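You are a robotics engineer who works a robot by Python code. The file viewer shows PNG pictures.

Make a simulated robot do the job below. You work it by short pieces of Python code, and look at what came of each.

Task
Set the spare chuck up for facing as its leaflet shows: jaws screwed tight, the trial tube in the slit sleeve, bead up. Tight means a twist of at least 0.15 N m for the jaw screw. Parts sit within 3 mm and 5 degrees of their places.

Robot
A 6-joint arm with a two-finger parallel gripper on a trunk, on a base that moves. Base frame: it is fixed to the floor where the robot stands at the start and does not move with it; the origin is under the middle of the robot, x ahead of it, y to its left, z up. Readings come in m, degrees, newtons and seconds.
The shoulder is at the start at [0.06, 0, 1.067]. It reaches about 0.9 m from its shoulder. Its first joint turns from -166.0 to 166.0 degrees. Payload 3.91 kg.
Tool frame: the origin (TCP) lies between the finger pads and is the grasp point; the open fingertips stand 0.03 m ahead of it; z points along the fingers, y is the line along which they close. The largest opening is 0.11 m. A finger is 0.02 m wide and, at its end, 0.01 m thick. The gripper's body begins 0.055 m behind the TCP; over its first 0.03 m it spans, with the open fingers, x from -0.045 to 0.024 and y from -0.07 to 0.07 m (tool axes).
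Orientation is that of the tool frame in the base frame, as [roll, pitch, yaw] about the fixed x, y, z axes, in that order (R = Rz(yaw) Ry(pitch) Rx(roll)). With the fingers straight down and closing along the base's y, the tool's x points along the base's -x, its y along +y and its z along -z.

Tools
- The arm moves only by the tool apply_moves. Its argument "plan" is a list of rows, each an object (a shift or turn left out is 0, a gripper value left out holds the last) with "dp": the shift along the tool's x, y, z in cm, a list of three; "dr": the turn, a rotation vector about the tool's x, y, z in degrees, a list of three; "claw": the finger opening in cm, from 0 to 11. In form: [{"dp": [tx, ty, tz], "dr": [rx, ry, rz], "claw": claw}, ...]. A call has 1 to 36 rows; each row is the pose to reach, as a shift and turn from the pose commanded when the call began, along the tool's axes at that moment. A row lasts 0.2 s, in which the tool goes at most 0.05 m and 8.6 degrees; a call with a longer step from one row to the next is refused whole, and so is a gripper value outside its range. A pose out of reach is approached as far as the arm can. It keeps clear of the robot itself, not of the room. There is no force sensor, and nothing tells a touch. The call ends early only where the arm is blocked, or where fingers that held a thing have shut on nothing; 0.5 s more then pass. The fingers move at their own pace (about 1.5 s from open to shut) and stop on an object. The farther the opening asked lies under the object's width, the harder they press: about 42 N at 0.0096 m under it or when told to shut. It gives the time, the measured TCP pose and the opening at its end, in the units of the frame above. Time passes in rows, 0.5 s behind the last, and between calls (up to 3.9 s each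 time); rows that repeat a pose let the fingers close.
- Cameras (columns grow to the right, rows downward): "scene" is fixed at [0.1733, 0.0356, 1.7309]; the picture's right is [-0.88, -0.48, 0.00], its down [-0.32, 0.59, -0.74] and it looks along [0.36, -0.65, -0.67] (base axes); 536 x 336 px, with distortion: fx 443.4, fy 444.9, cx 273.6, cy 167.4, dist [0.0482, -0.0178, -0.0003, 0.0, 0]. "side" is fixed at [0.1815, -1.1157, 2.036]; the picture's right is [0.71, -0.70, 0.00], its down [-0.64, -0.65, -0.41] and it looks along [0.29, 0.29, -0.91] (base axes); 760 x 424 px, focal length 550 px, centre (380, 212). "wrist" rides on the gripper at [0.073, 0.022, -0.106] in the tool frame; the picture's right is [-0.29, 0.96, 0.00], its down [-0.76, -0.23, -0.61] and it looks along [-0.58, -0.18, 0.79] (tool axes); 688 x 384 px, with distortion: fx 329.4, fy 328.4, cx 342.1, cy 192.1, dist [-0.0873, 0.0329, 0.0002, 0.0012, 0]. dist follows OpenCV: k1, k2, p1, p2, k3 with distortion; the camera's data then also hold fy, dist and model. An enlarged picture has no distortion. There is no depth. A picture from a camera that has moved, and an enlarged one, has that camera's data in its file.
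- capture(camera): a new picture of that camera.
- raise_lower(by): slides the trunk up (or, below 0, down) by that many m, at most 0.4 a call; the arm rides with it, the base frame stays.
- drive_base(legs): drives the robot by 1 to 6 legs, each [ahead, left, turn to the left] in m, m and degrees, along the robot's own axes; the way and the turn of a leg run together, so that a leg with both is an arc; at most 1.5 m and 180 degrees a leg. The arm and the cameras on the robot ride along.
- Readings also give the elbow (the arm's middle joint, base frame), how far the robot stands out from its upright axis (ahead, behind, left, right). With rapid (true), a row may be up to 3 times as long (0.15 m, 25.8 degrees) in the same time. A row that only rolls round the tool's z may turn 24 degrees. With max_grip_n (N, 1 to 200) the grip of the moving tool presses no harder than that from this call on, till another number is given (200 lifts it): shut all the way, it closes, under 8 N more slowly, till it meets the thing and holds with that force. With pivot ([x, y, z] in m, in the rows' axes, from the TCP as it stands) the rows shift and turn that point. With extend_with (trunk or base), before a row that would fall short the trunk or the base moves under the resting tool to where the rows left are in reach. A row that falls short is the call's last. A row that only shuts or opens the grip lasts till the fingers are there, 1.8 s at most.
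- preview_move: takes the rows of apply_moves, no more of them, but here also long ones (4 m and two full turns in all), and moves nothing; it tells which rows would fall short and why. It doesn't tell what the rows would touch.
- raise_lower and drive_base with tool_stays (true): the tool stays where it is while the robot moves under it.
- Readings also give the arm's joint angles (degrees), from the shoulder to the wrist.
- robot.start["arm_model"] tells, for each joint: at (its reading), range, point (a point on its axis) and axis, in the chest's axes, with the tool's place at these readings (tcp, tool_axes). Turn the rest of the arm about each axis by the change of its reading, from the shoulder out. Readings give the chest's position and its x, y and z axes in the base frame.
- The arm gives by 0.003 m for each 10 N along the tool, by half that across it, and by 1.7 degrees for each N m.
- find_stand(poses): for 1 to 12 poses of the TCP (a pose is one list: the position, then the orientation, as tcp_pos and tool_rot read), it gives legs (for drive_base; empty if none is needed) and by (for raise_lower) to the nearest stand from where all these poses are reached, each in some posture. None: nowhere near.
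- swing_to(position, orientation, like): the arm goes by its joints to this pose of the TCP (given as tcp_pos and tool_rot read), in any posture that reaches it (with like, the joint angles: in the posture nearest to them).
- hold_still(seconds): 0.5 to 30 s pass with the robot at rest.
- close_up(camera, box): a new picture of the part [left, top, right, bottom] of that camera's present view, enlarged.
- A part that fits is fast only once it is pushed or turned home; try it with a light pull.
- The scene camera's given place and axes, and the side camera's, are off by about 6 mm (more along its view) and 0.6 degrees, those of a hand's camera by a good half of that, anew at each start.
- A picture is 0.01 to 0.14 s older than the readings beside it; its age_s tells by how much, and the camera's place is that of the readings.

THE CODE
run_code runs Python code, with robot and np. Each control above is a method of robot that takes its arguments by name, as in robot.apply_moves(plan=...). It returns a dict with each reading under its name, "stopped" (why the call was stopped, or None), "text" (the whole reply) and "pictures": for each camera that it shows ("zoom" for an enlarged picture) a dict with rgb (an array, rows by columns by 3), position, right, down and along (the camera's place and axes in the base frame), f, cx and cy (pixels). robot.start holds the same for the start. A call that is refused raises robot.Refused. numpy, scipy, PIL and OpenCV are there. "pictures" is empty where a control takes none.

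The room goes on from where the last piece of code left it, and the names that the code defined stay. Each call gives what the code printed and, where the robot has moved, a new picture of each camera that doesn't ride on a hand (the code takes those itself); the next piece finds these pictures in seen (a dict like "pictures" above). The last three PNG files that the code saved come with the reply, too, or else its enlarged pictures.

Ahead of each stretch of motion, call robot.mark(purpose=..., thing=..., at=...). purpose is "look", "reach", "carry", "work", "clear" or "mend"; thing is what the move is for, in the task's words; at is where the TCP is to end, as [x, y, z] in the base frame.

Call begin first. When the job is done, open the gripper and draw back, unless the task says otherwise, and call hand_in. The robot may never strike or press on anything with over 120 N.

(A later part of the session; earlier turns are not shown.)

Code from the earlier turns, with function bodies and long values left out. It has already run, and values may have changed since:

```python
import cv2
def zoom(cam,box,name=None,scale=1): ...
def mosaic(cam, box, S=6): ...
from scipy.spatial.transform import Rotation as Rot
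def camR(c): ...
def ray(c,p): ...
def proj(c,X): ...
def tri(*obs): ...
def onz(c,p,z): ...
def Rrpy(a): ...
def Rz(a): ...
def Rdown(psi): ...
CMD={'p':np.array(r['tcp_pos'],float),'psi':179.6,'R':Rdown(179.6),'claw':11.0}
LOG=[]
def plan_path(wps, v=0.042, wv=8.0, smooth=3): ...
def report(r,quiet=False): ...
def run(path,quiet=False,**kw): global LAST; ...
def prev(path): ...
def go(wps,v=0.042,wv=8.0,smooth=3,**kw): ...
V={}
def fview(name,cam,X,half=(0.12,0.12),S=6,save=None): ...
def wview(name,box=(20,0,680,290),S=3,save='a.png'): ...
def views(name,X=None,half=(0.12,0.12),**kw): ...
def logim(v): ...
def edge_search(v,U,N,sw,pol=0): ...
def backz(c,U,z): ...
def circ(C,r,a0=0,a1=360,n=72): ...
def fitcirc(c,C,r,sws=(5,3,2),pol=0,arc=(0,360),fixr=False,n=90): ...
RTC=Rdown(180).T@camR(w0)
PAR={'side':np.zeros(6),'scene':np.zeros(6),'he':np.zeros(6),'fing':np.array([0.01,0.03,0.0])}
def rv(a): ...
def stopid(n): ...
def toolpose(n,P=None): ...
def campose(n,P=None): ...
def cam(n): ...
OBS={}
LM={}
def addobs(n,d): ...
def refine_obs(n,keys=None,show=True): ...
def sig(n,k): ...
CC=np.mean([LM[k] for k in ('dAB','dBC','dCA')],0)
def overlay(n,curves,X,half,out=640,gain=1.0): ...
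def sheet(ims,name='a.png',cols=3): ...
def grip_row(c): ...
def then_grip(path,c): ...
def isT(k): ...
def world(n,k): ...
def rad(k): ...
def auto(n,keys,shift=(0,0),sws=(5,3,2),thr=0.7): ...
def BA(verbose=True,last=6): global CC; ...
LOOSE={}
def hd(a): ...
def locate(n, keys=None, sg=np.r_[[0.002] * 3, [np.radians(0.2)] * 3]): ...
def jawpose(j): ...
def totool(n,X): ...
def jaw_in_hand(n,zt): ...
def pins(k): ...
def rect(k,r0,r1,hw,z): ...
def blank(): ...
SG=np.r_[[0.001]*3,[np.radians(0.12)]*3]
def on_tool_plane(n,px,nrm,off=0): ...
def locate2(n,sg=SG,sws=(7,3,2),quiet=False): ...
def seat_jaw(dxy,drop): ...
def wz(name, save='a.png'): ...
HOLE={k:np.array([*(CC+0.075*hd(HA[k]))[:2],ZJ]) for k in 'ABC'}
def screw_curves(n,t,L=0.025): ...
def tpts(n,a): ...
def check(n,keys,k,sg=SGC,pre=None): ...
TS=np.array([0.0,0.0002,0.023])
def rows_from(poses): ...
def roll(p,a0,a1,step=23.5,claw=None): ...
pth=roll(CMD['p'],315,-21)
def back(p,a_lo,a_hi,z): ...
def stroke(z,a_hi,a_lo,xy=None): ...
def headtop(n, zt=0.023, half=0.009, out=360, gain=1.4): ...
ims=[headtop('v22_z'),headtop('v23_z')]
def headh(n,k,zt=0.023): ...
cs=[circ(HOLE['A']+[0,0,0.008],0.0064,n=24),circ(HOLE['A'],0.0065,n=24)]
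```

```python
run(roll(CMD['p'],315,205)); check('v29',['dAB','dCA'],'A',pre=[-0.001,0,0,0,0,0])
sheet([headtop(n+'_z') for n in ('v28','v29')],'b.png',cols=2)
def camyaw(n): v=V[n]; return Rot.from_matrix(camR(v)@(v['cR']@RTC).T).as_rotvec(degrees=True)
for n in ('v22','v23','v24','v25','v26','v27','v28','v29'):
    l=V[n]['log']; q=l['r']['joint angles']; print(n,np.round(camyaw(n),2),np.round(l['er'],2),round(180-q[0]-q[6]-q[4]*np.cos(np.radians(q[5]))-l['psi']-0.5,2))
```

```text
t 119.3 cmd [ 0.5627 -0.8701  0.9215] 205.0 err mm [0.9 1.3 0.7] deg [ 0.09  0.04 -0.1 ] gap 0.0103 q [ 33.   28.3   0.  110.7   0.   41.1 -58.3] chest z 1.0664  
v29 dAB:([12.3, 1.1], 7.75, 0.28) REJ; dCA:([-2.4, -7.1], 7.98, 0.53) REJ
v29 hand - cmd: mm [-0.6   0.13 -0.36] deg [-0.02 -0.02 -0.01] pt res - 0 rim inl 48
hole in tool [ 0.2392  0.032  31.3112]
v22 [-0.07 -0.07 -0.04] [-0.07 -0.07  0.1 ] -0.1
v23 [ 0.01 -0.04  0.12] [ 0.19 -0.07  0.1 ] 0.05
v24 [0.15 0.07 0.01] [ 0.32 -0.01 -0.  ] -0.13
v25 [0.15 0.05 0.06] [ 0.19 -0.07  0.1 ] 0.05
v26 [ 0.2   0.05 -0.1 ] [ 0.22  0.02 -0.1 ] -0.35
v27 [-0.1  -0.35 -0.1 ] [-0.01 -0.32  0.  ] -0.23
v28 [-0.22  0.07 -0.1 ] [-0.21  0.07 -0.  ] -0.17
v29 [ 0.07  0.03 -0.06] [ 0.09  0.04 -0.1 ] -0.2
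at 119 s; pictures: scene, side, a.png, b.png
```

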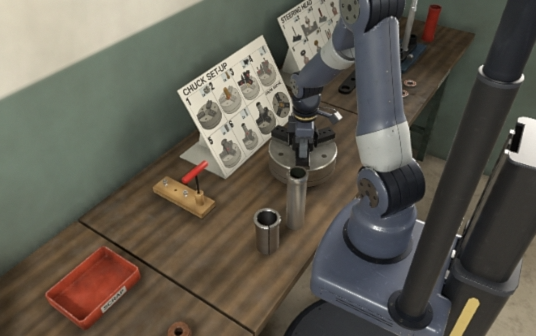

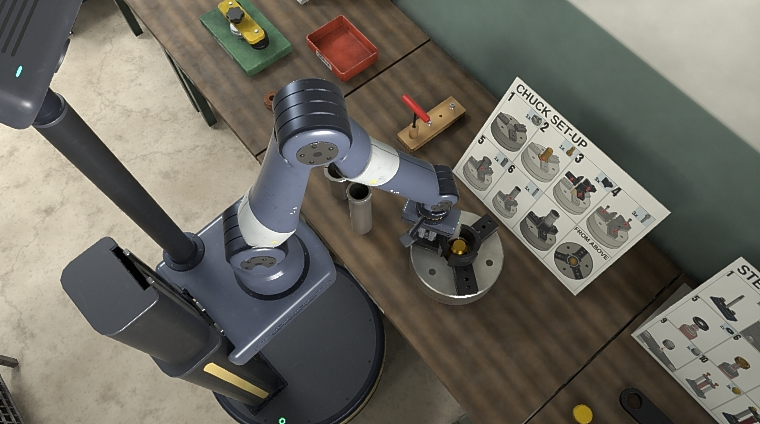

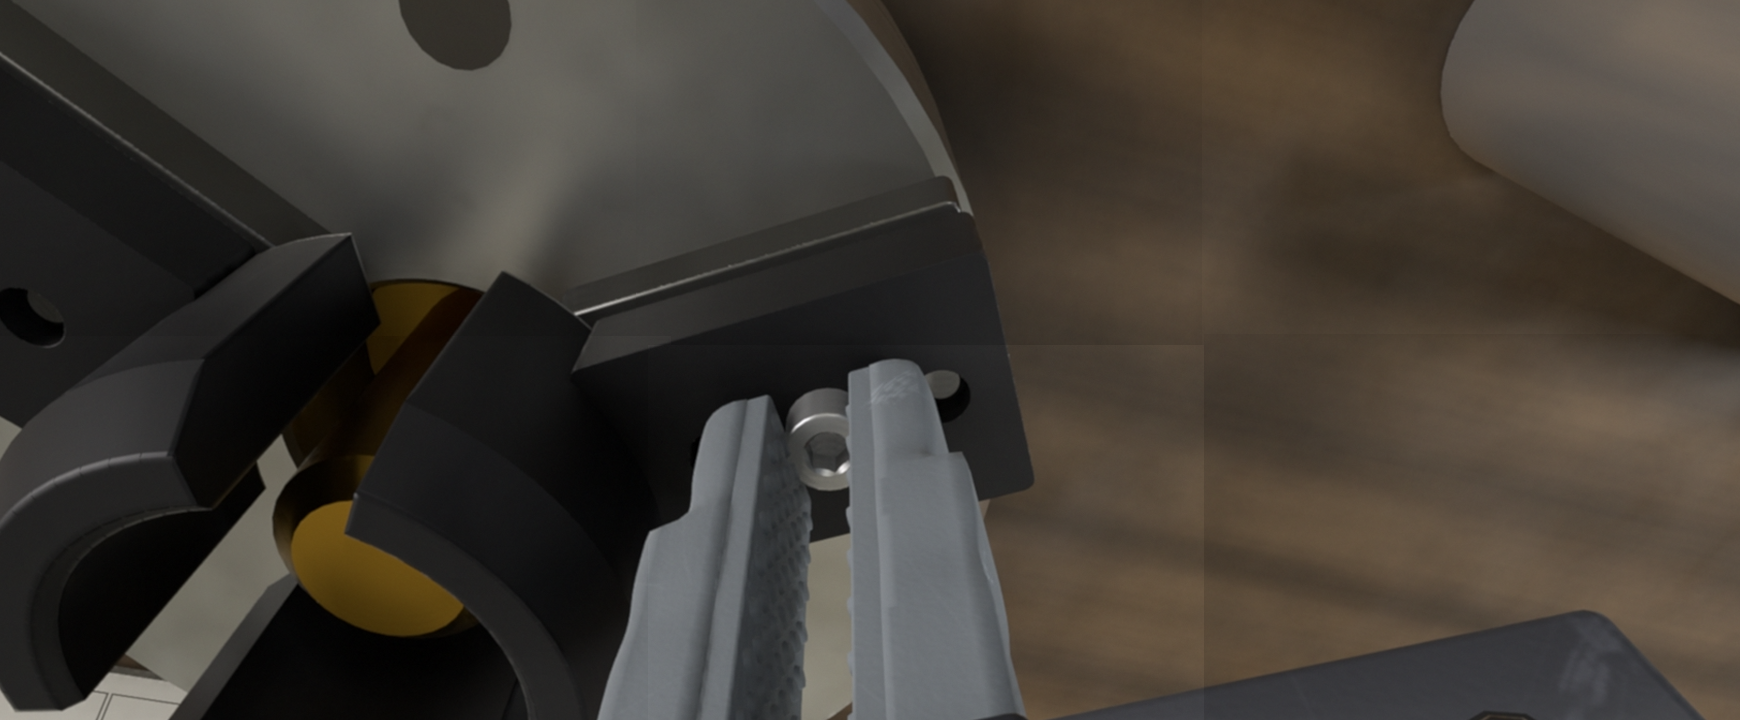

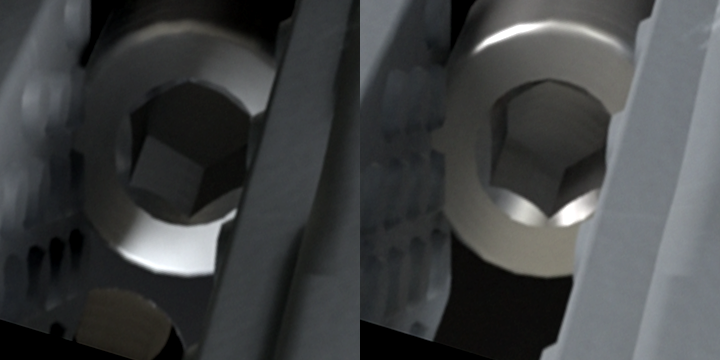

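```python
def yawinfo(n):
    l=V[n]['log']; q=l['r']['joint angles']; print(n,'yaw lag',np.round(camyaw(n)[2],2),np.round(l['er'][2],2),round(180-q[0]-q[6]-q[4]*np.cos(np.radians(q[5]))-l['psi']-0.4,2))
run(roll(CMD['p'],205,105)); check('v30',['dAB','dCA','JAo'],'A',pre=[-0.0007,0.0002,-0.0004,0,0,0]); yawinfo('v30')
sheet([headtop(n+'_z') for n in ('v29','v30')],'b.png',cols=2)
```

```text
t 121.2 cmd [ 0.5627 -0.8701  0.9215] 105.0 err mm [0.8 1.  0.7] deg [0.17 0.15 0.2 ] gap 0.0114 q [ 33.   28.4   0.  110.6   0.   41.3  41.4] chest z 1.0664  
v30 dAB:([-0.2, -2.3], 7.94, 1.0); dCA:([1.1, -5.8], 8.13, 0.4) REJ; JAo:([2.9, -8.4], 4.28, 0.59)
v30 hand - cmd: mm [-0.95 -0.72  0.6 ] deg [0.4  0.07 0.34] pt res 1.1 2 rim inl 133
hole in tool [ 0.4843  0.3023 32.268 ]
v30 yaw lag 0.18 0.2 0.2
at 121 s; pictures: scene, side, a.png, b.png
```

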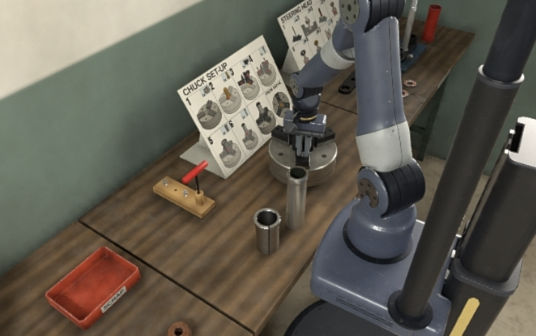

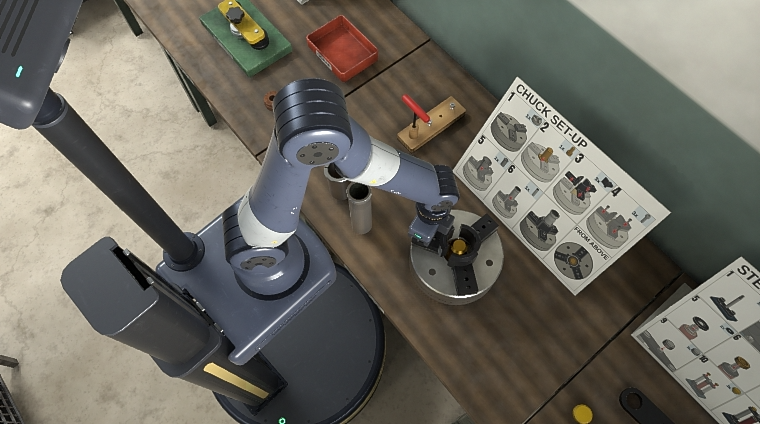

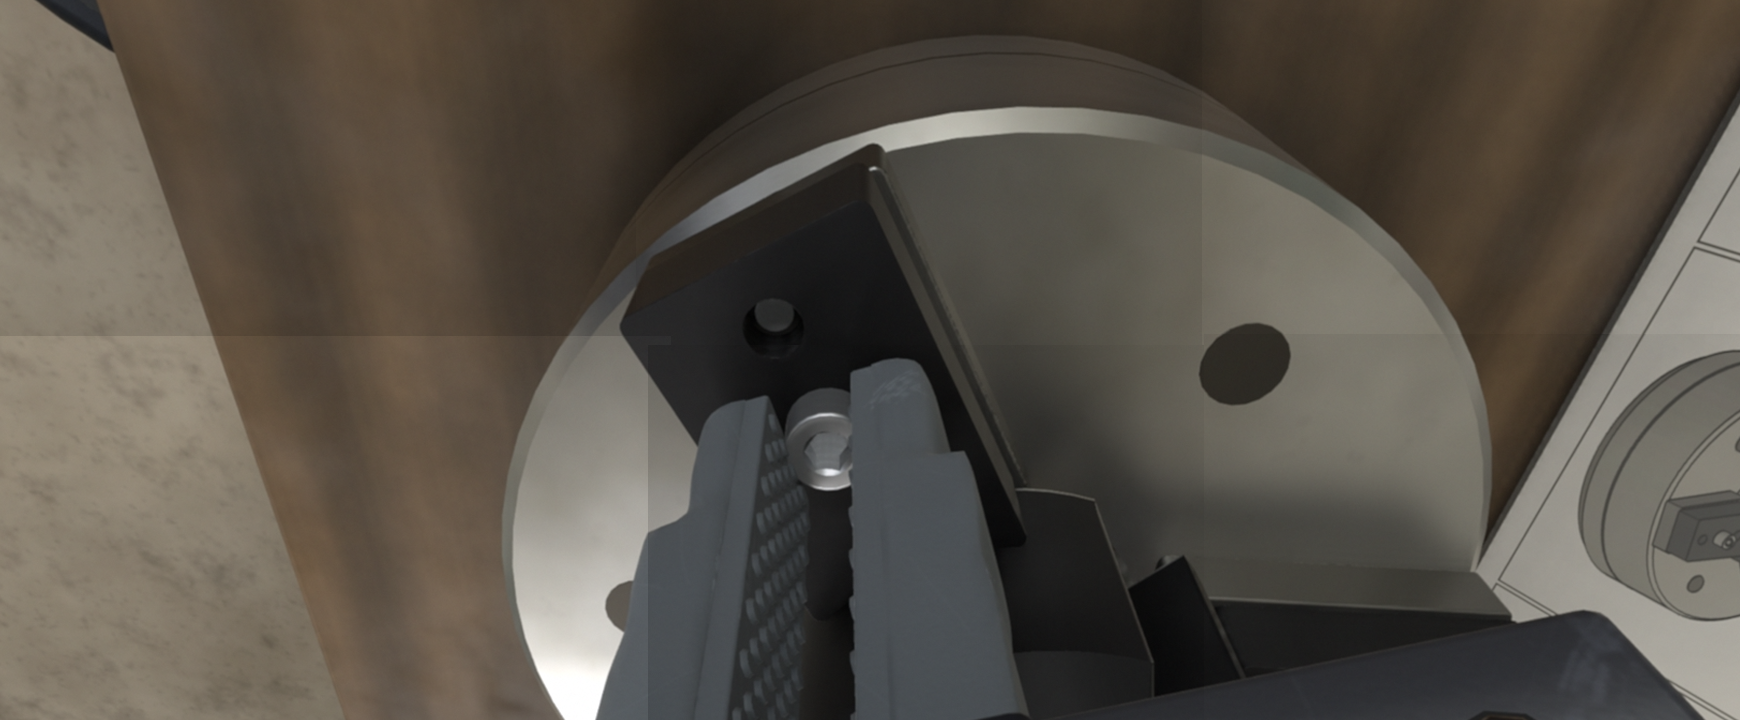

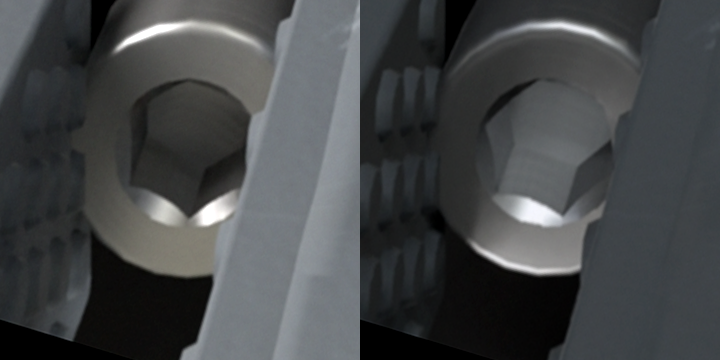

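```python
for n in range(21,31): LOOSE[f'pose:v{n}']=np.array([3,3,10,3,3,2])
for key in [kk for kk in OBS if kk[0] in [f'v{i}' for i in range(23,31)]]: del OBS[key]
p=CMD['p'].copy()
robot.mark(purpose='clear',thing='first jaw screw',at=[*p[:2],0.985])
run(grip_row(1.9))
g=LM['s3']+[0,0,0.0228]-np.array([0.0002,0.0017,0.0008])
robot.mark(purpose='reach',thing='second jaw screw',at=g.tolist())
run(plan_path([([*p[:2],0.94],107,None,0.015),([*p[:2],0.99],122,None,0.03),([*g[:2],0.99],248,2.4),([*g[:2],0.88],265,None,0.04),(g+[0,0,0.008],265,None,0.016),(g,265,None,0.006)],smooth=2,wv=8.4))
wview('v31'); PAR['pose:v31']=PAR['pose:v19'].copy()
auto('v31',['s1','s3'],sws=(12,4,2),thr=0.6); locate('v31',sg=np.r_[[0.002]*3,[np.radians(0.12)]*3]); print(totool('v31',LM['s3'])*1000)
fview('v31_side','side',CC+[0,0,0.03],half=(0.13,0.13),save='b.png');
```

```text
t 122.2 cmd [ 0.5627 -0.8701  0.9215] 105.0 err mm [1.2 1.1 1.6] deg [0.17 0.15 0.1 ] gap 0.019 q [ 33.   28.5   0.  110.4   0.   41.4  41.4] chest z 1.0664  
t 128.8 cmd [ 0.9016 -0.6495  0.8391] 265.0 err mm [2.2 0.5 1.8] deg [-0.2   0.02 -0.3 ] gap 0.024 q [ -3.2  70.7   0.   44.   -0.2  65.2 -81.7] chest z 1.0672  
v31 s1:([-9.7, 8.6], 6.33, 0.67); s3:([-1.1, 12.7], 6.21, 0.88)
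v31 hand - cmd: mm [-0.62  0.1   1.38] deg [ 0.    0.05 -0.08] res 1.5 2
[-1.6675 -0.6978 23.3815]
at 129 s; pictures: scene, side, a.png, b.png
```

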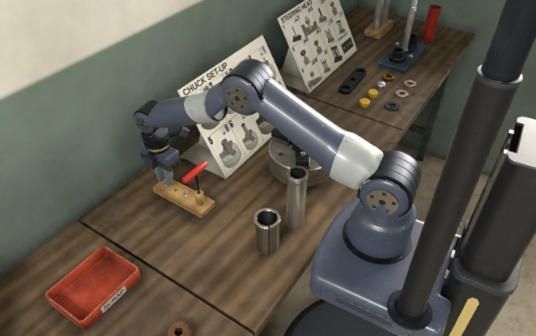

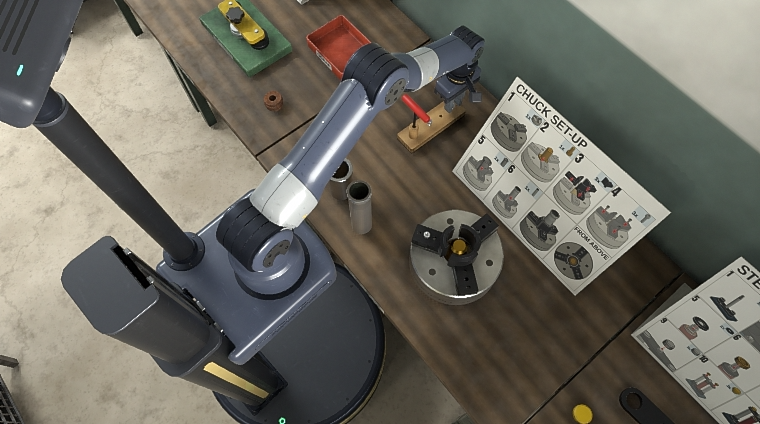

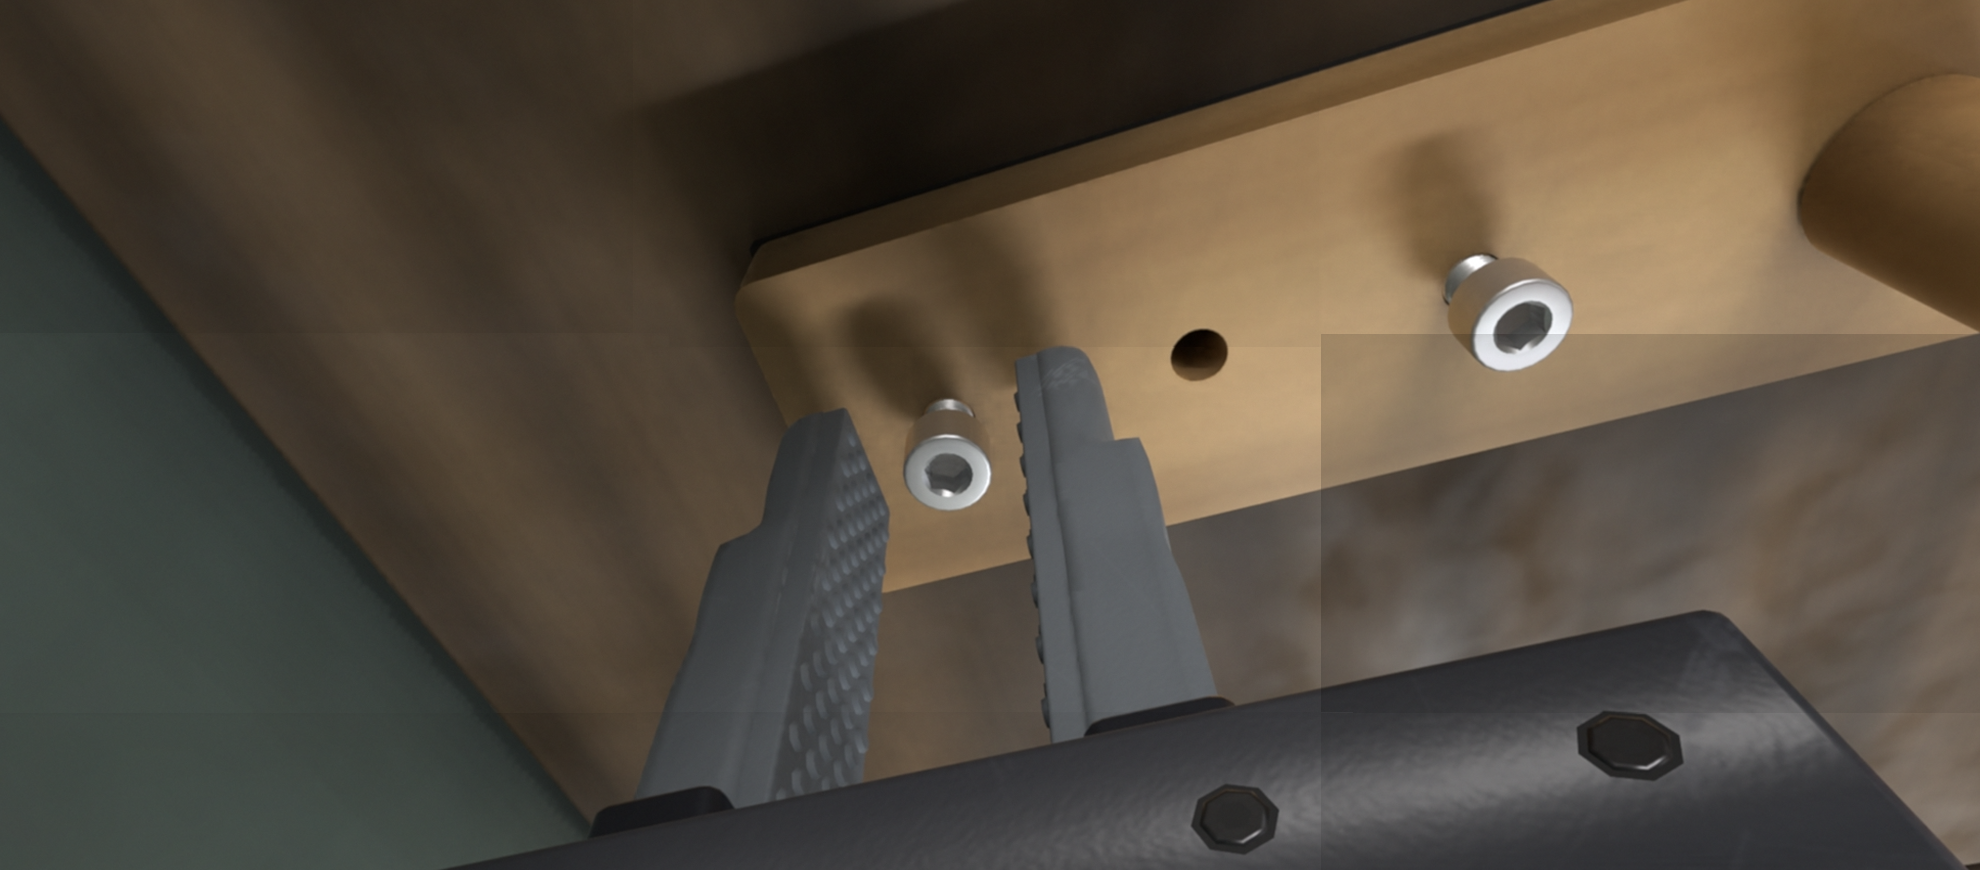

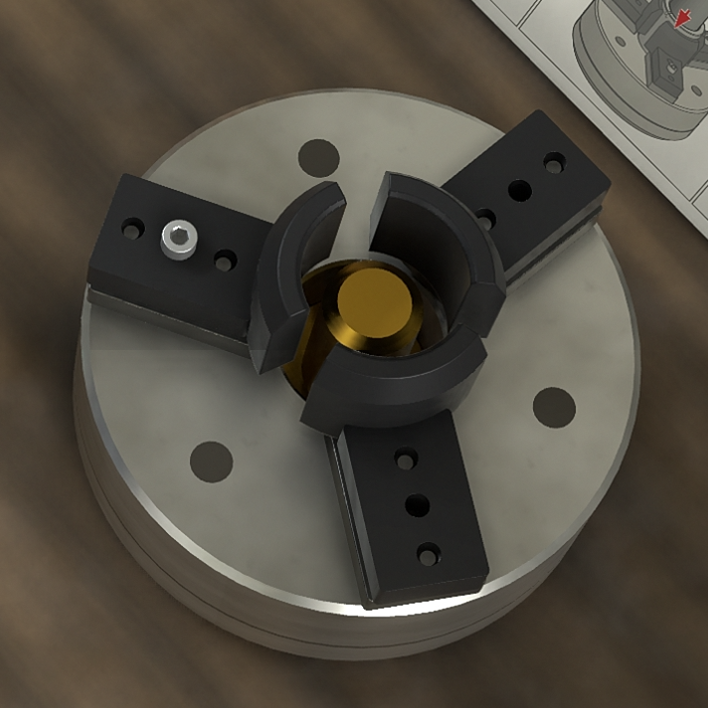

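```python
t=totool('v31',LM['s3']); p1=CMD['p']+CMD['R']@(t-[0,0.0002,0.023])
go([(p1,265,1.8,0.001)],smooth=1)
wview('v32'); PAR['pose:v32']=PAR['pose:v31'].copy()
auto('v32',['s1','s3'],sws=(12,4,2),thr=0.6); locate('v32',sg=np.r_[[0.002]*3,[np.radians(0.12)]*3]); t=totool('v32',LM['s3']); print(t*1000)
```

```text
t 129.9 cmd [ 0.9026 -0.6479  0.8387] 265.0 err mm [1.7 1.1 0.8] deg [-0.19  0.12  0.2 ] gap 0.018 q [ -3.4  71.3   0.   43.2  -0.2  65.6 -82. ] chest z 1.0672  
v32 s1:([8.6, 0.8], 6.18, 0.88); s3:([4.0, 1.5], 6.29, 0.89)
v32 hand - cmd: mm [0.02 0.22 0.45] deg [ 0.    0.01 -0.01] res 0.2 2
[ 0.173   0.8466 22.0679]
at 130 s; pictures: scene, side, a.png
```

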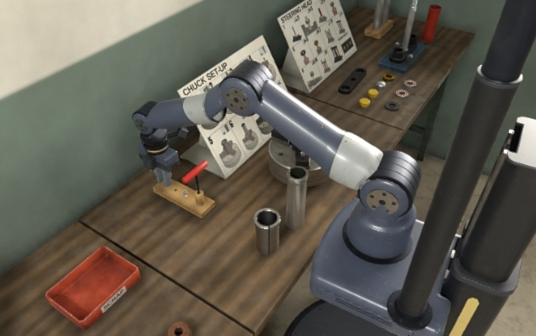

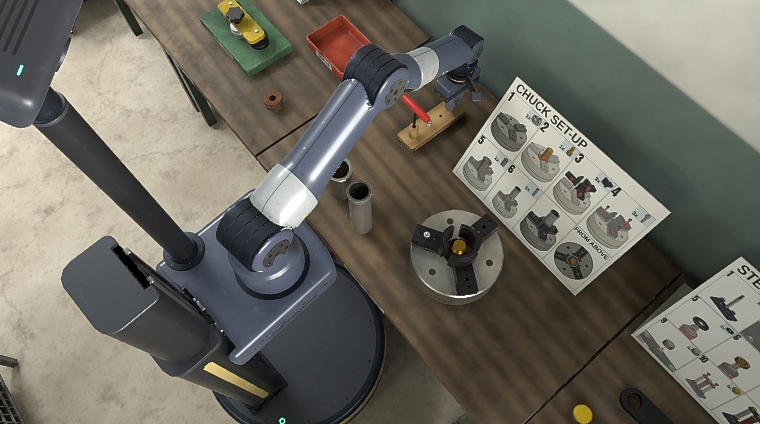

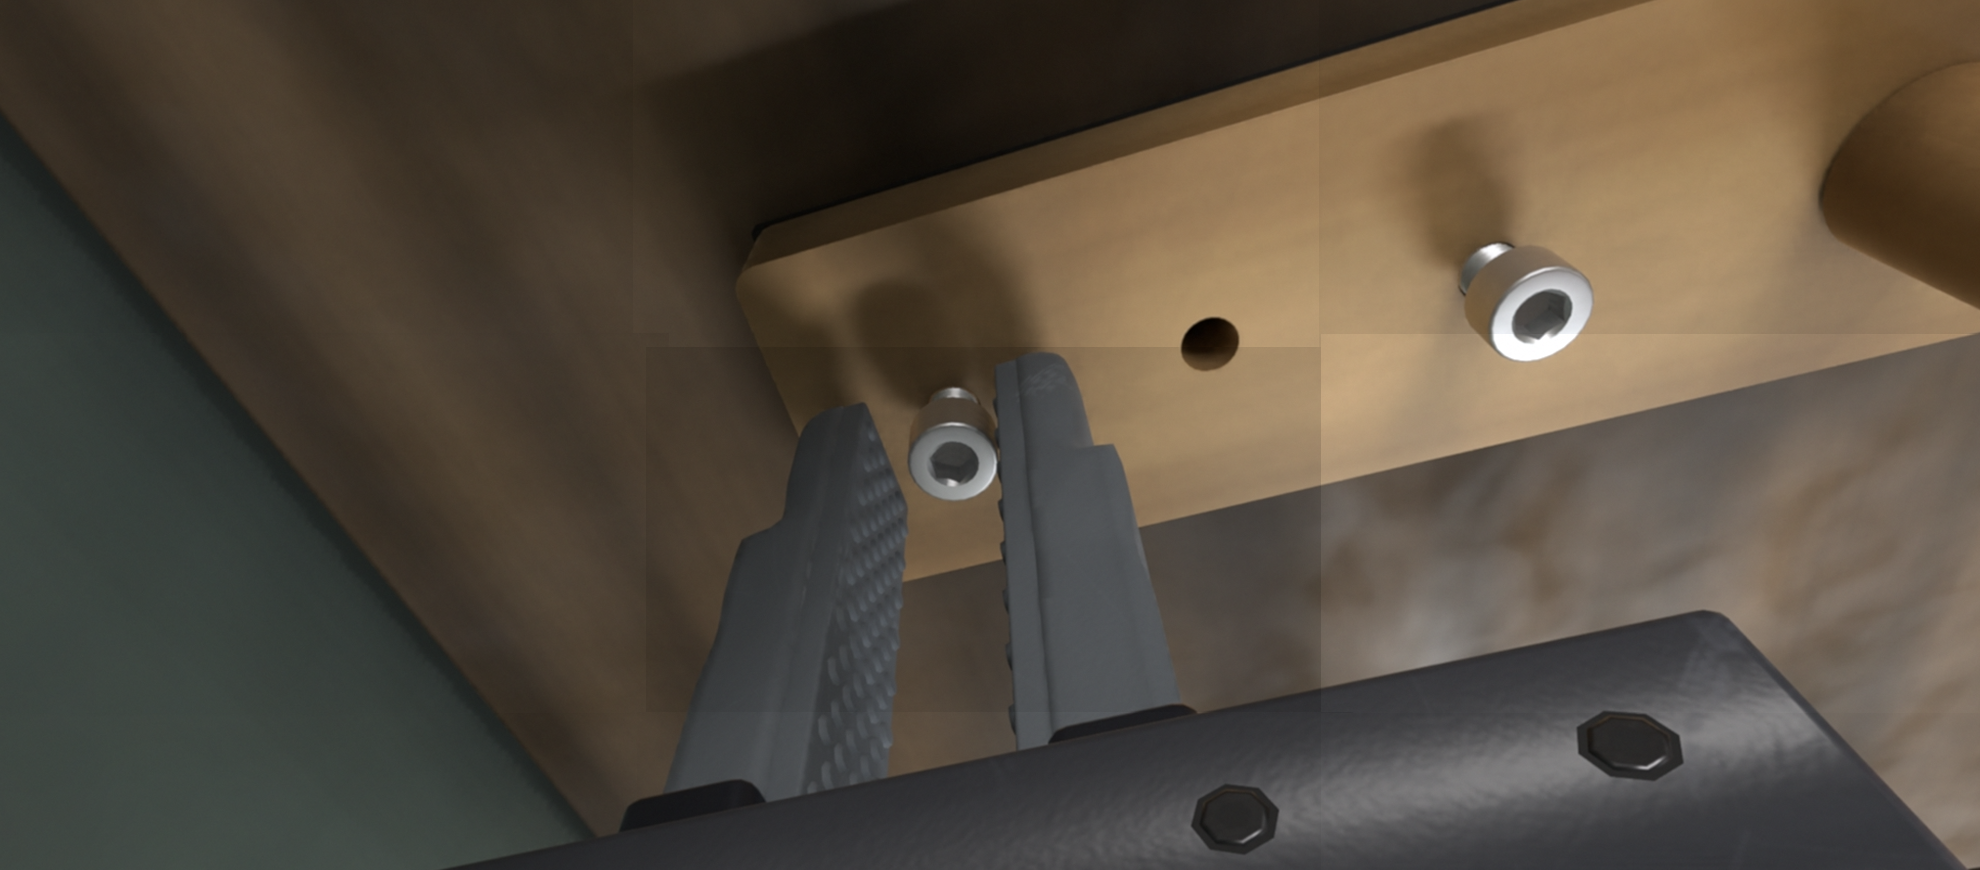

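```python
run(grip_row(0.2))
TS=np.array([0.0001,0.0002,0.0223])
Tg=HOLE['C']+[0,0,TS[2]+0.033+0.0035]; p=CMD['p'].copy()
robot.mark(purpose='carry',thing='second jaw screw',at=(HOLE['C']+[0,0,0.037]).tolist())
go([(p+[0,0,0.03],265,None,0.012),([*p[:2],0.96],265,None,0.04),([p[0]-0.02,p[1]-0.01,1.015],267,None),([*Tg[:2],1.015],301,None),(Tg+[0,0,0.01],301,None,0.02),(Tg,301,None,0.006)],smooth=2)
check('v33',['dBC','dCA','JCo','JCi'],'C',sg=SG)
fview('v33_scene','scene',HOLE['C']+[0,0,0.02],half=(0.05,0.05));fview('v33_side','side',HOLE['C']+[0,0,0.02],half=(0.05,0.05))
cs=screw_curves('v33',TS)+[circ(HOLE['C'],0.0044,n=20)]
sheet([overlay(n,cs,HOLE['C']+[0,0,0.018],0.022,gain=1.3) for n in ('v33_z','v33_scene','v33_side')],'b.png')
```

```text
t 130.7 cmd [ 0.9026 -0.6479  0.8387] 265.0 err mm [1.7 1.  1.1] deg [-0.29  0.13  0.2 ] gap 0.0116 q [ -3.4  71.3   0.   43.1  -0.2  65.7 -82. ] chest z 1.0672  
t 136.7 cmd [ 0.5501 -0.9987  0.9486] 301.0 err mm [1.3 0.1 0.7] deg [0.17 0.1  0.1 ] gap 0.0116 q [  48.7   33.6    0.    94.7    0.1   51.9 -170.3] chest z 1.0689  
v33 dBC:([2.6, -2.2], 7.95, 1.0); dCA:([-5.0, -0.7], 7.54, 0.29) REJ; JCo:([4.1, 0.6], 4.28, 0.74); JCi:([6.3, 7.2], 4.34, 0.32) REJ
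v33 hand - cmd: mm [ 0.5   0.31 -0.54] deg [ 0.02 -0.04  0.24] pt res 0.6 2 rim inl 114
hole in tool [ 0.0067  0.6356 58.2574]
at 137 s; pictures: scene, side, a.png, b.png
```

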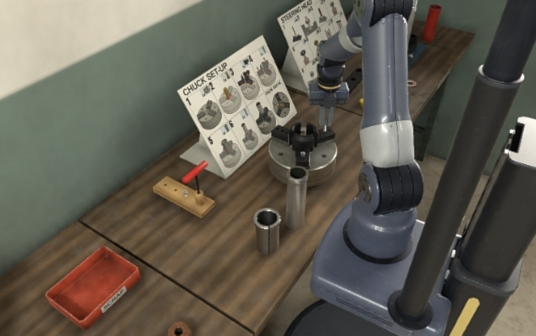

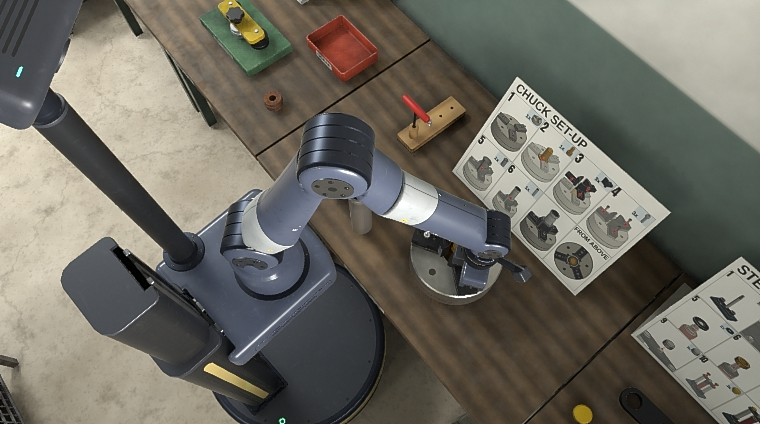

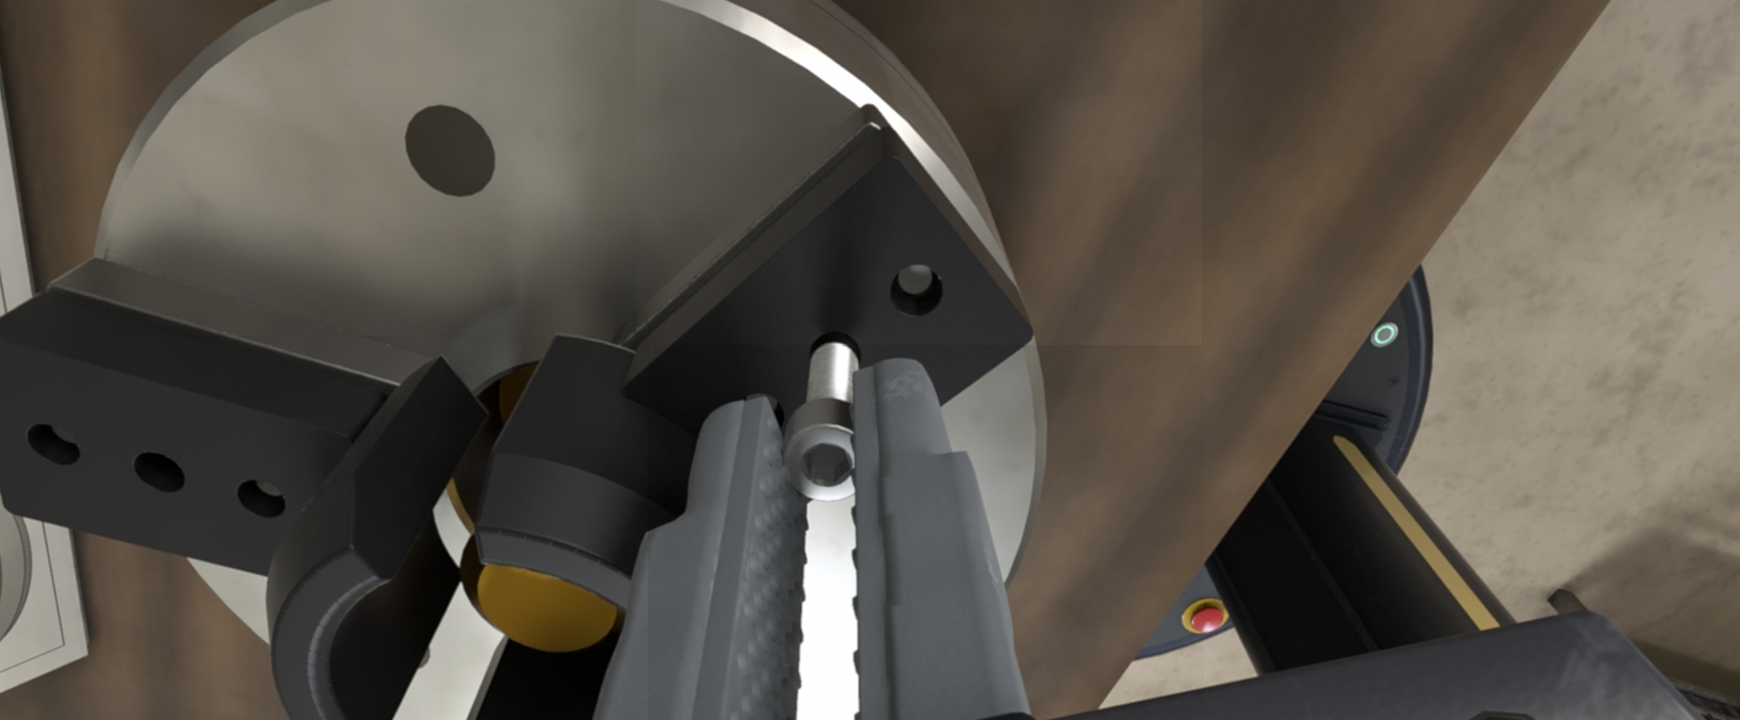

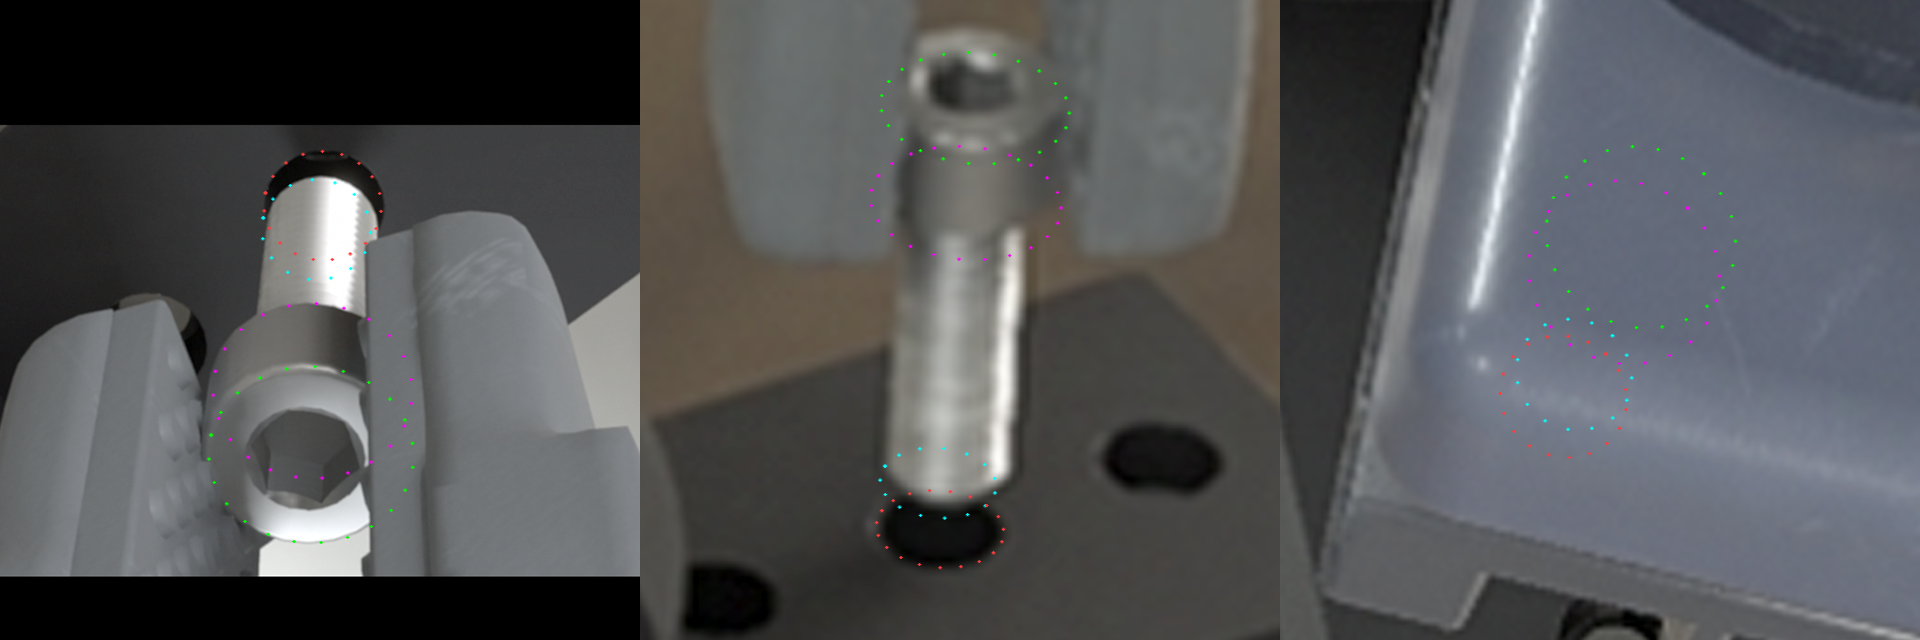

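```python
p0=CMD['p']+CMD['R']@[-0.0004,0,0]; psi=CMD['psi']
go([(p0-[0,0,0.003],psi,None,0.003),(p0-[0,0,0.009],psi,None,0.003)],smooth=1)
wz('v34a_z',None)
if LOG[-1]['e'][2]<0.003: go([(p0-[0,0,0.025],psi,None,0.004)],smooth=1)
check('v34',['dBC','JCo','JBm'],'C')
fview('v34_scene','scene',HOLE['C']+[0,0,0.02],half=(0.05,0.05))
TS=np.array([0.0004,0.0002,0.0217])
cs=screw_curves('v34',TS)+[circ(HOLE['C'],0.0044,n=20)]
sheet([overlay(n,cs,HOLE['C']+[0,0,0.01],0.022,gain=1.3) for n in ('v34_z','v34_scene')],'b.png',cols=2)
```

```text
t 138.1 cmd [ 0.5499 -0.9984  0.9396] 301.0 err mm [ 1.4 -0.1  1.9] deg [0.22 0.02 0.1 ] gap 0.0116 q [  48.7   34.4    0.    95.3    0.1   50.4 -170.3] chest z 1.0689  
t 139.2 cmd [ 0.5499 -0.9984  0.9236] 301.0 err mm [ 0.9 -0.9  3. ] deg [ 0.14 -0.03  0.1 ] gap 0.0113 q [  48.8   36.2    0.    95.8    0.1   48.1 -170.3] chest z 1.069  
v34 dBC:([-0.6, -3.9], 7.95, 1.0); JCo:([0.2, -2.1], 4.31, 0.57); JBm:([-1.7, -3.8], 4.31, 0.94)
v34 hand - cmd: mm [-0.09  0.27  1.64] deg [0.12 0.01 0.15] pt res 0.5 3 rim inl 86
hole in tool [ 0.7447  0.0925 35.4361]
at 139 s; pictures: scene, side, a.png, b.png
```

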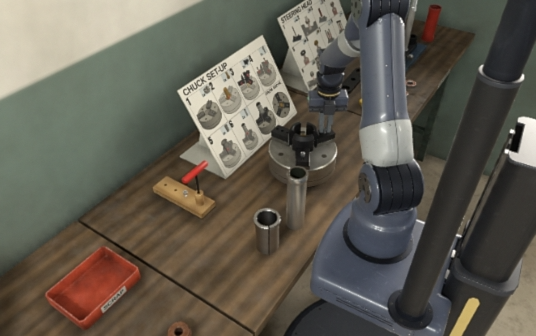

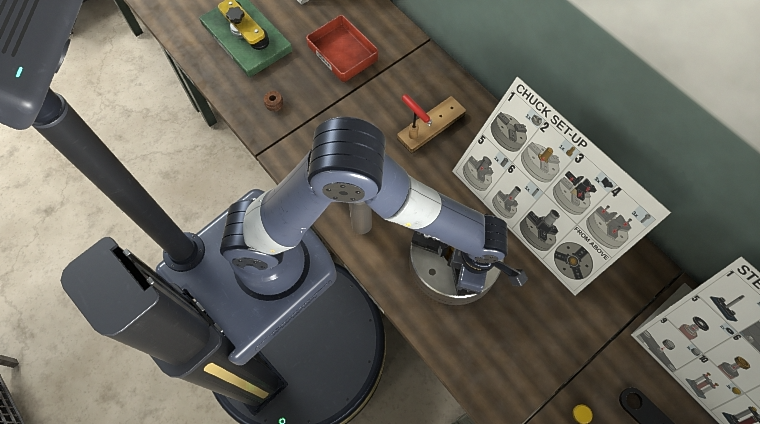

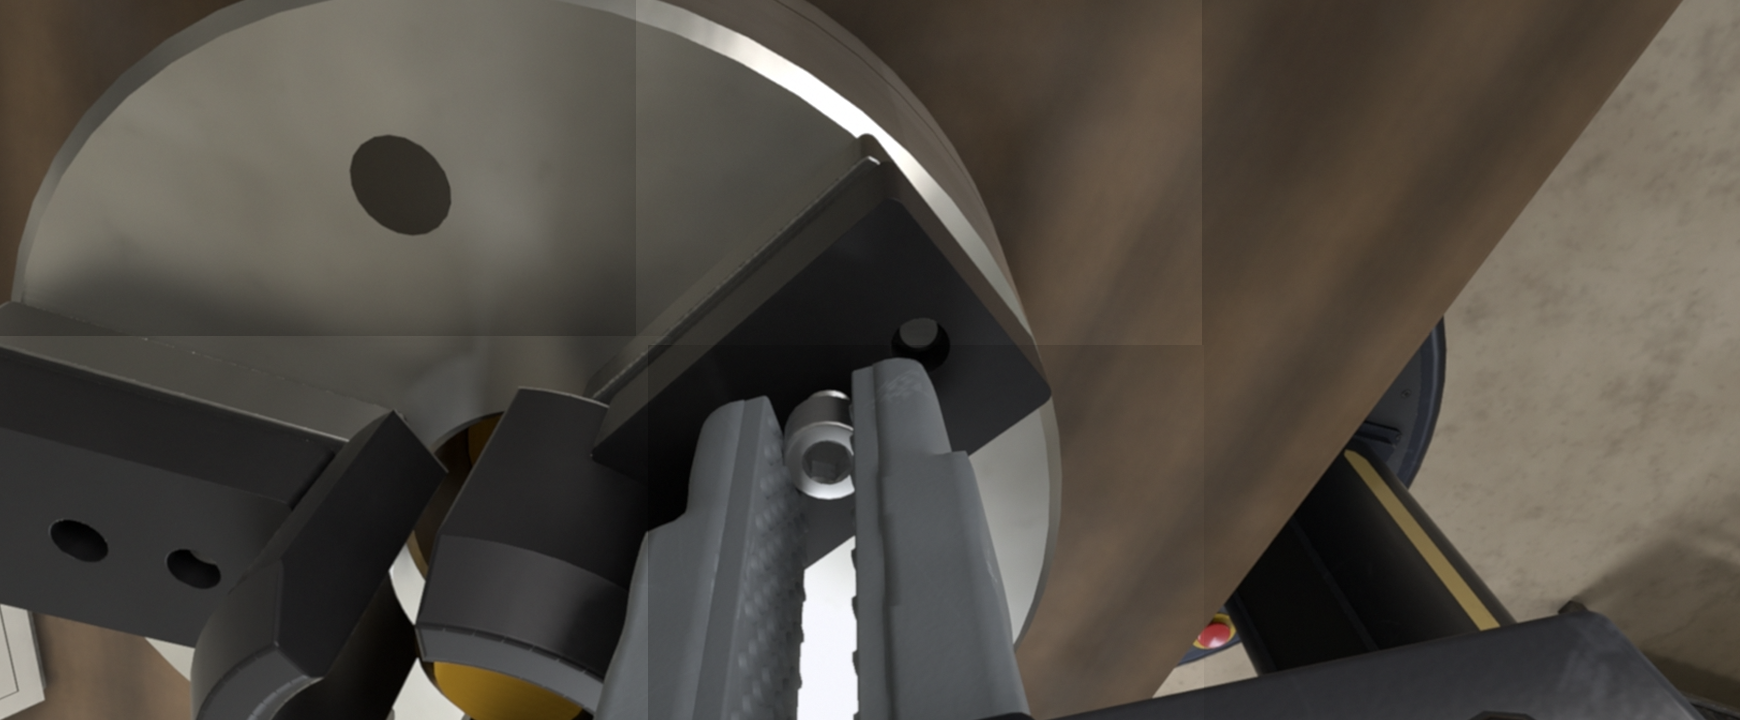

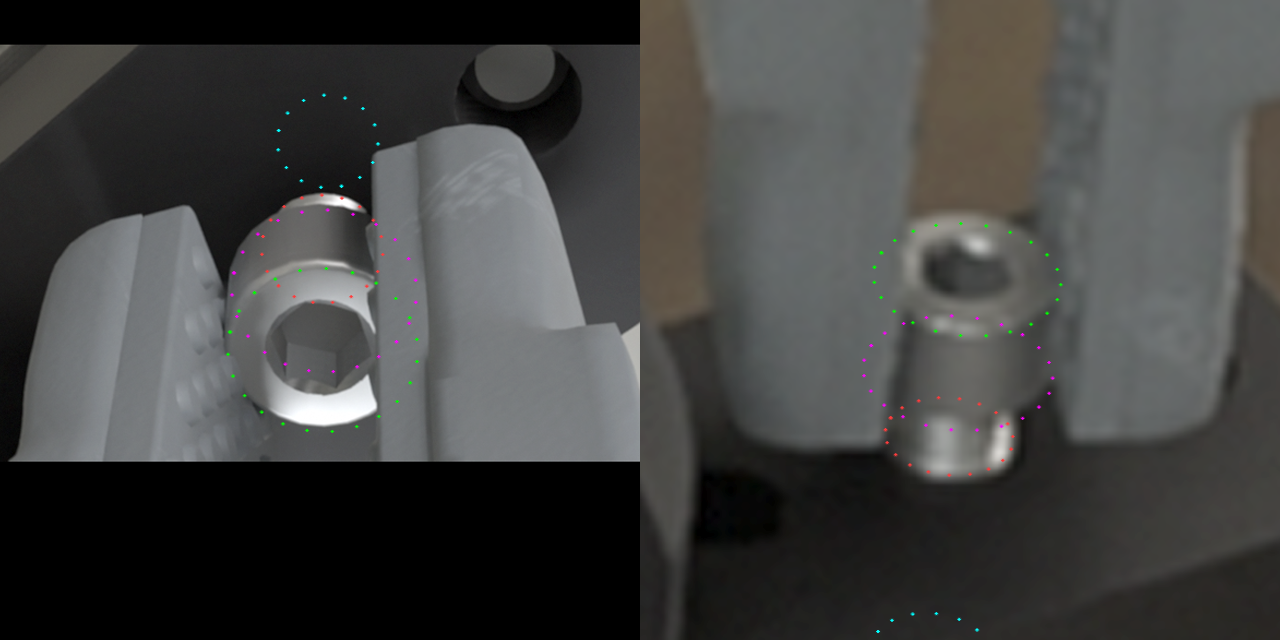

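```python
p=CMD['p']+CMD['R']@[0.0005,0,0]
robot.mark(purpose='work',thing='second jaw screw',at=p.tolist())
run([(p,294,None)]+roll(p,294,-39))
check('v35',['dBC','JCo','JBm','JBo'],'C'); headh('v35','C',0.0214); yawinfo('v35')
sheet([headtop(n+'_z',0.0214) for n in ('v34','v35')],'b.png',cols=2)
```

```text
t 143.0 cmd [ 0.5501 -0.9988  0.9236] -39.0 err mm [1.7 1.  2.2] deg [-0.11  0.34 -0.1 ] gap 0.0113 q [ 48.7  36.3   0.   95.9  -0.3  47.9 170.3] chest z 1.0689  
v35 dBC:([-5.4, -6.1], 7.99, 0.67); JCo:([1.1, -2.5], 3.79, 0.37) REJ; JBm:none REJ; JBo:none REJ
v35 hand - cmd: mm [-0.75  0.47  0.13] deg [-0.18  0.08  0.23] pt res 0.2 1 rim inl 56
hole in tool [ 0.7592 -0.2511 33.9328]
v35 head above jaw 11.89 in tool [ 0.69  0.03 22.04] 0.66
v35 yaw lag -0.16 -0.1 -0.2
at 143 s; pictures: scene, side, a.png, b.png
```

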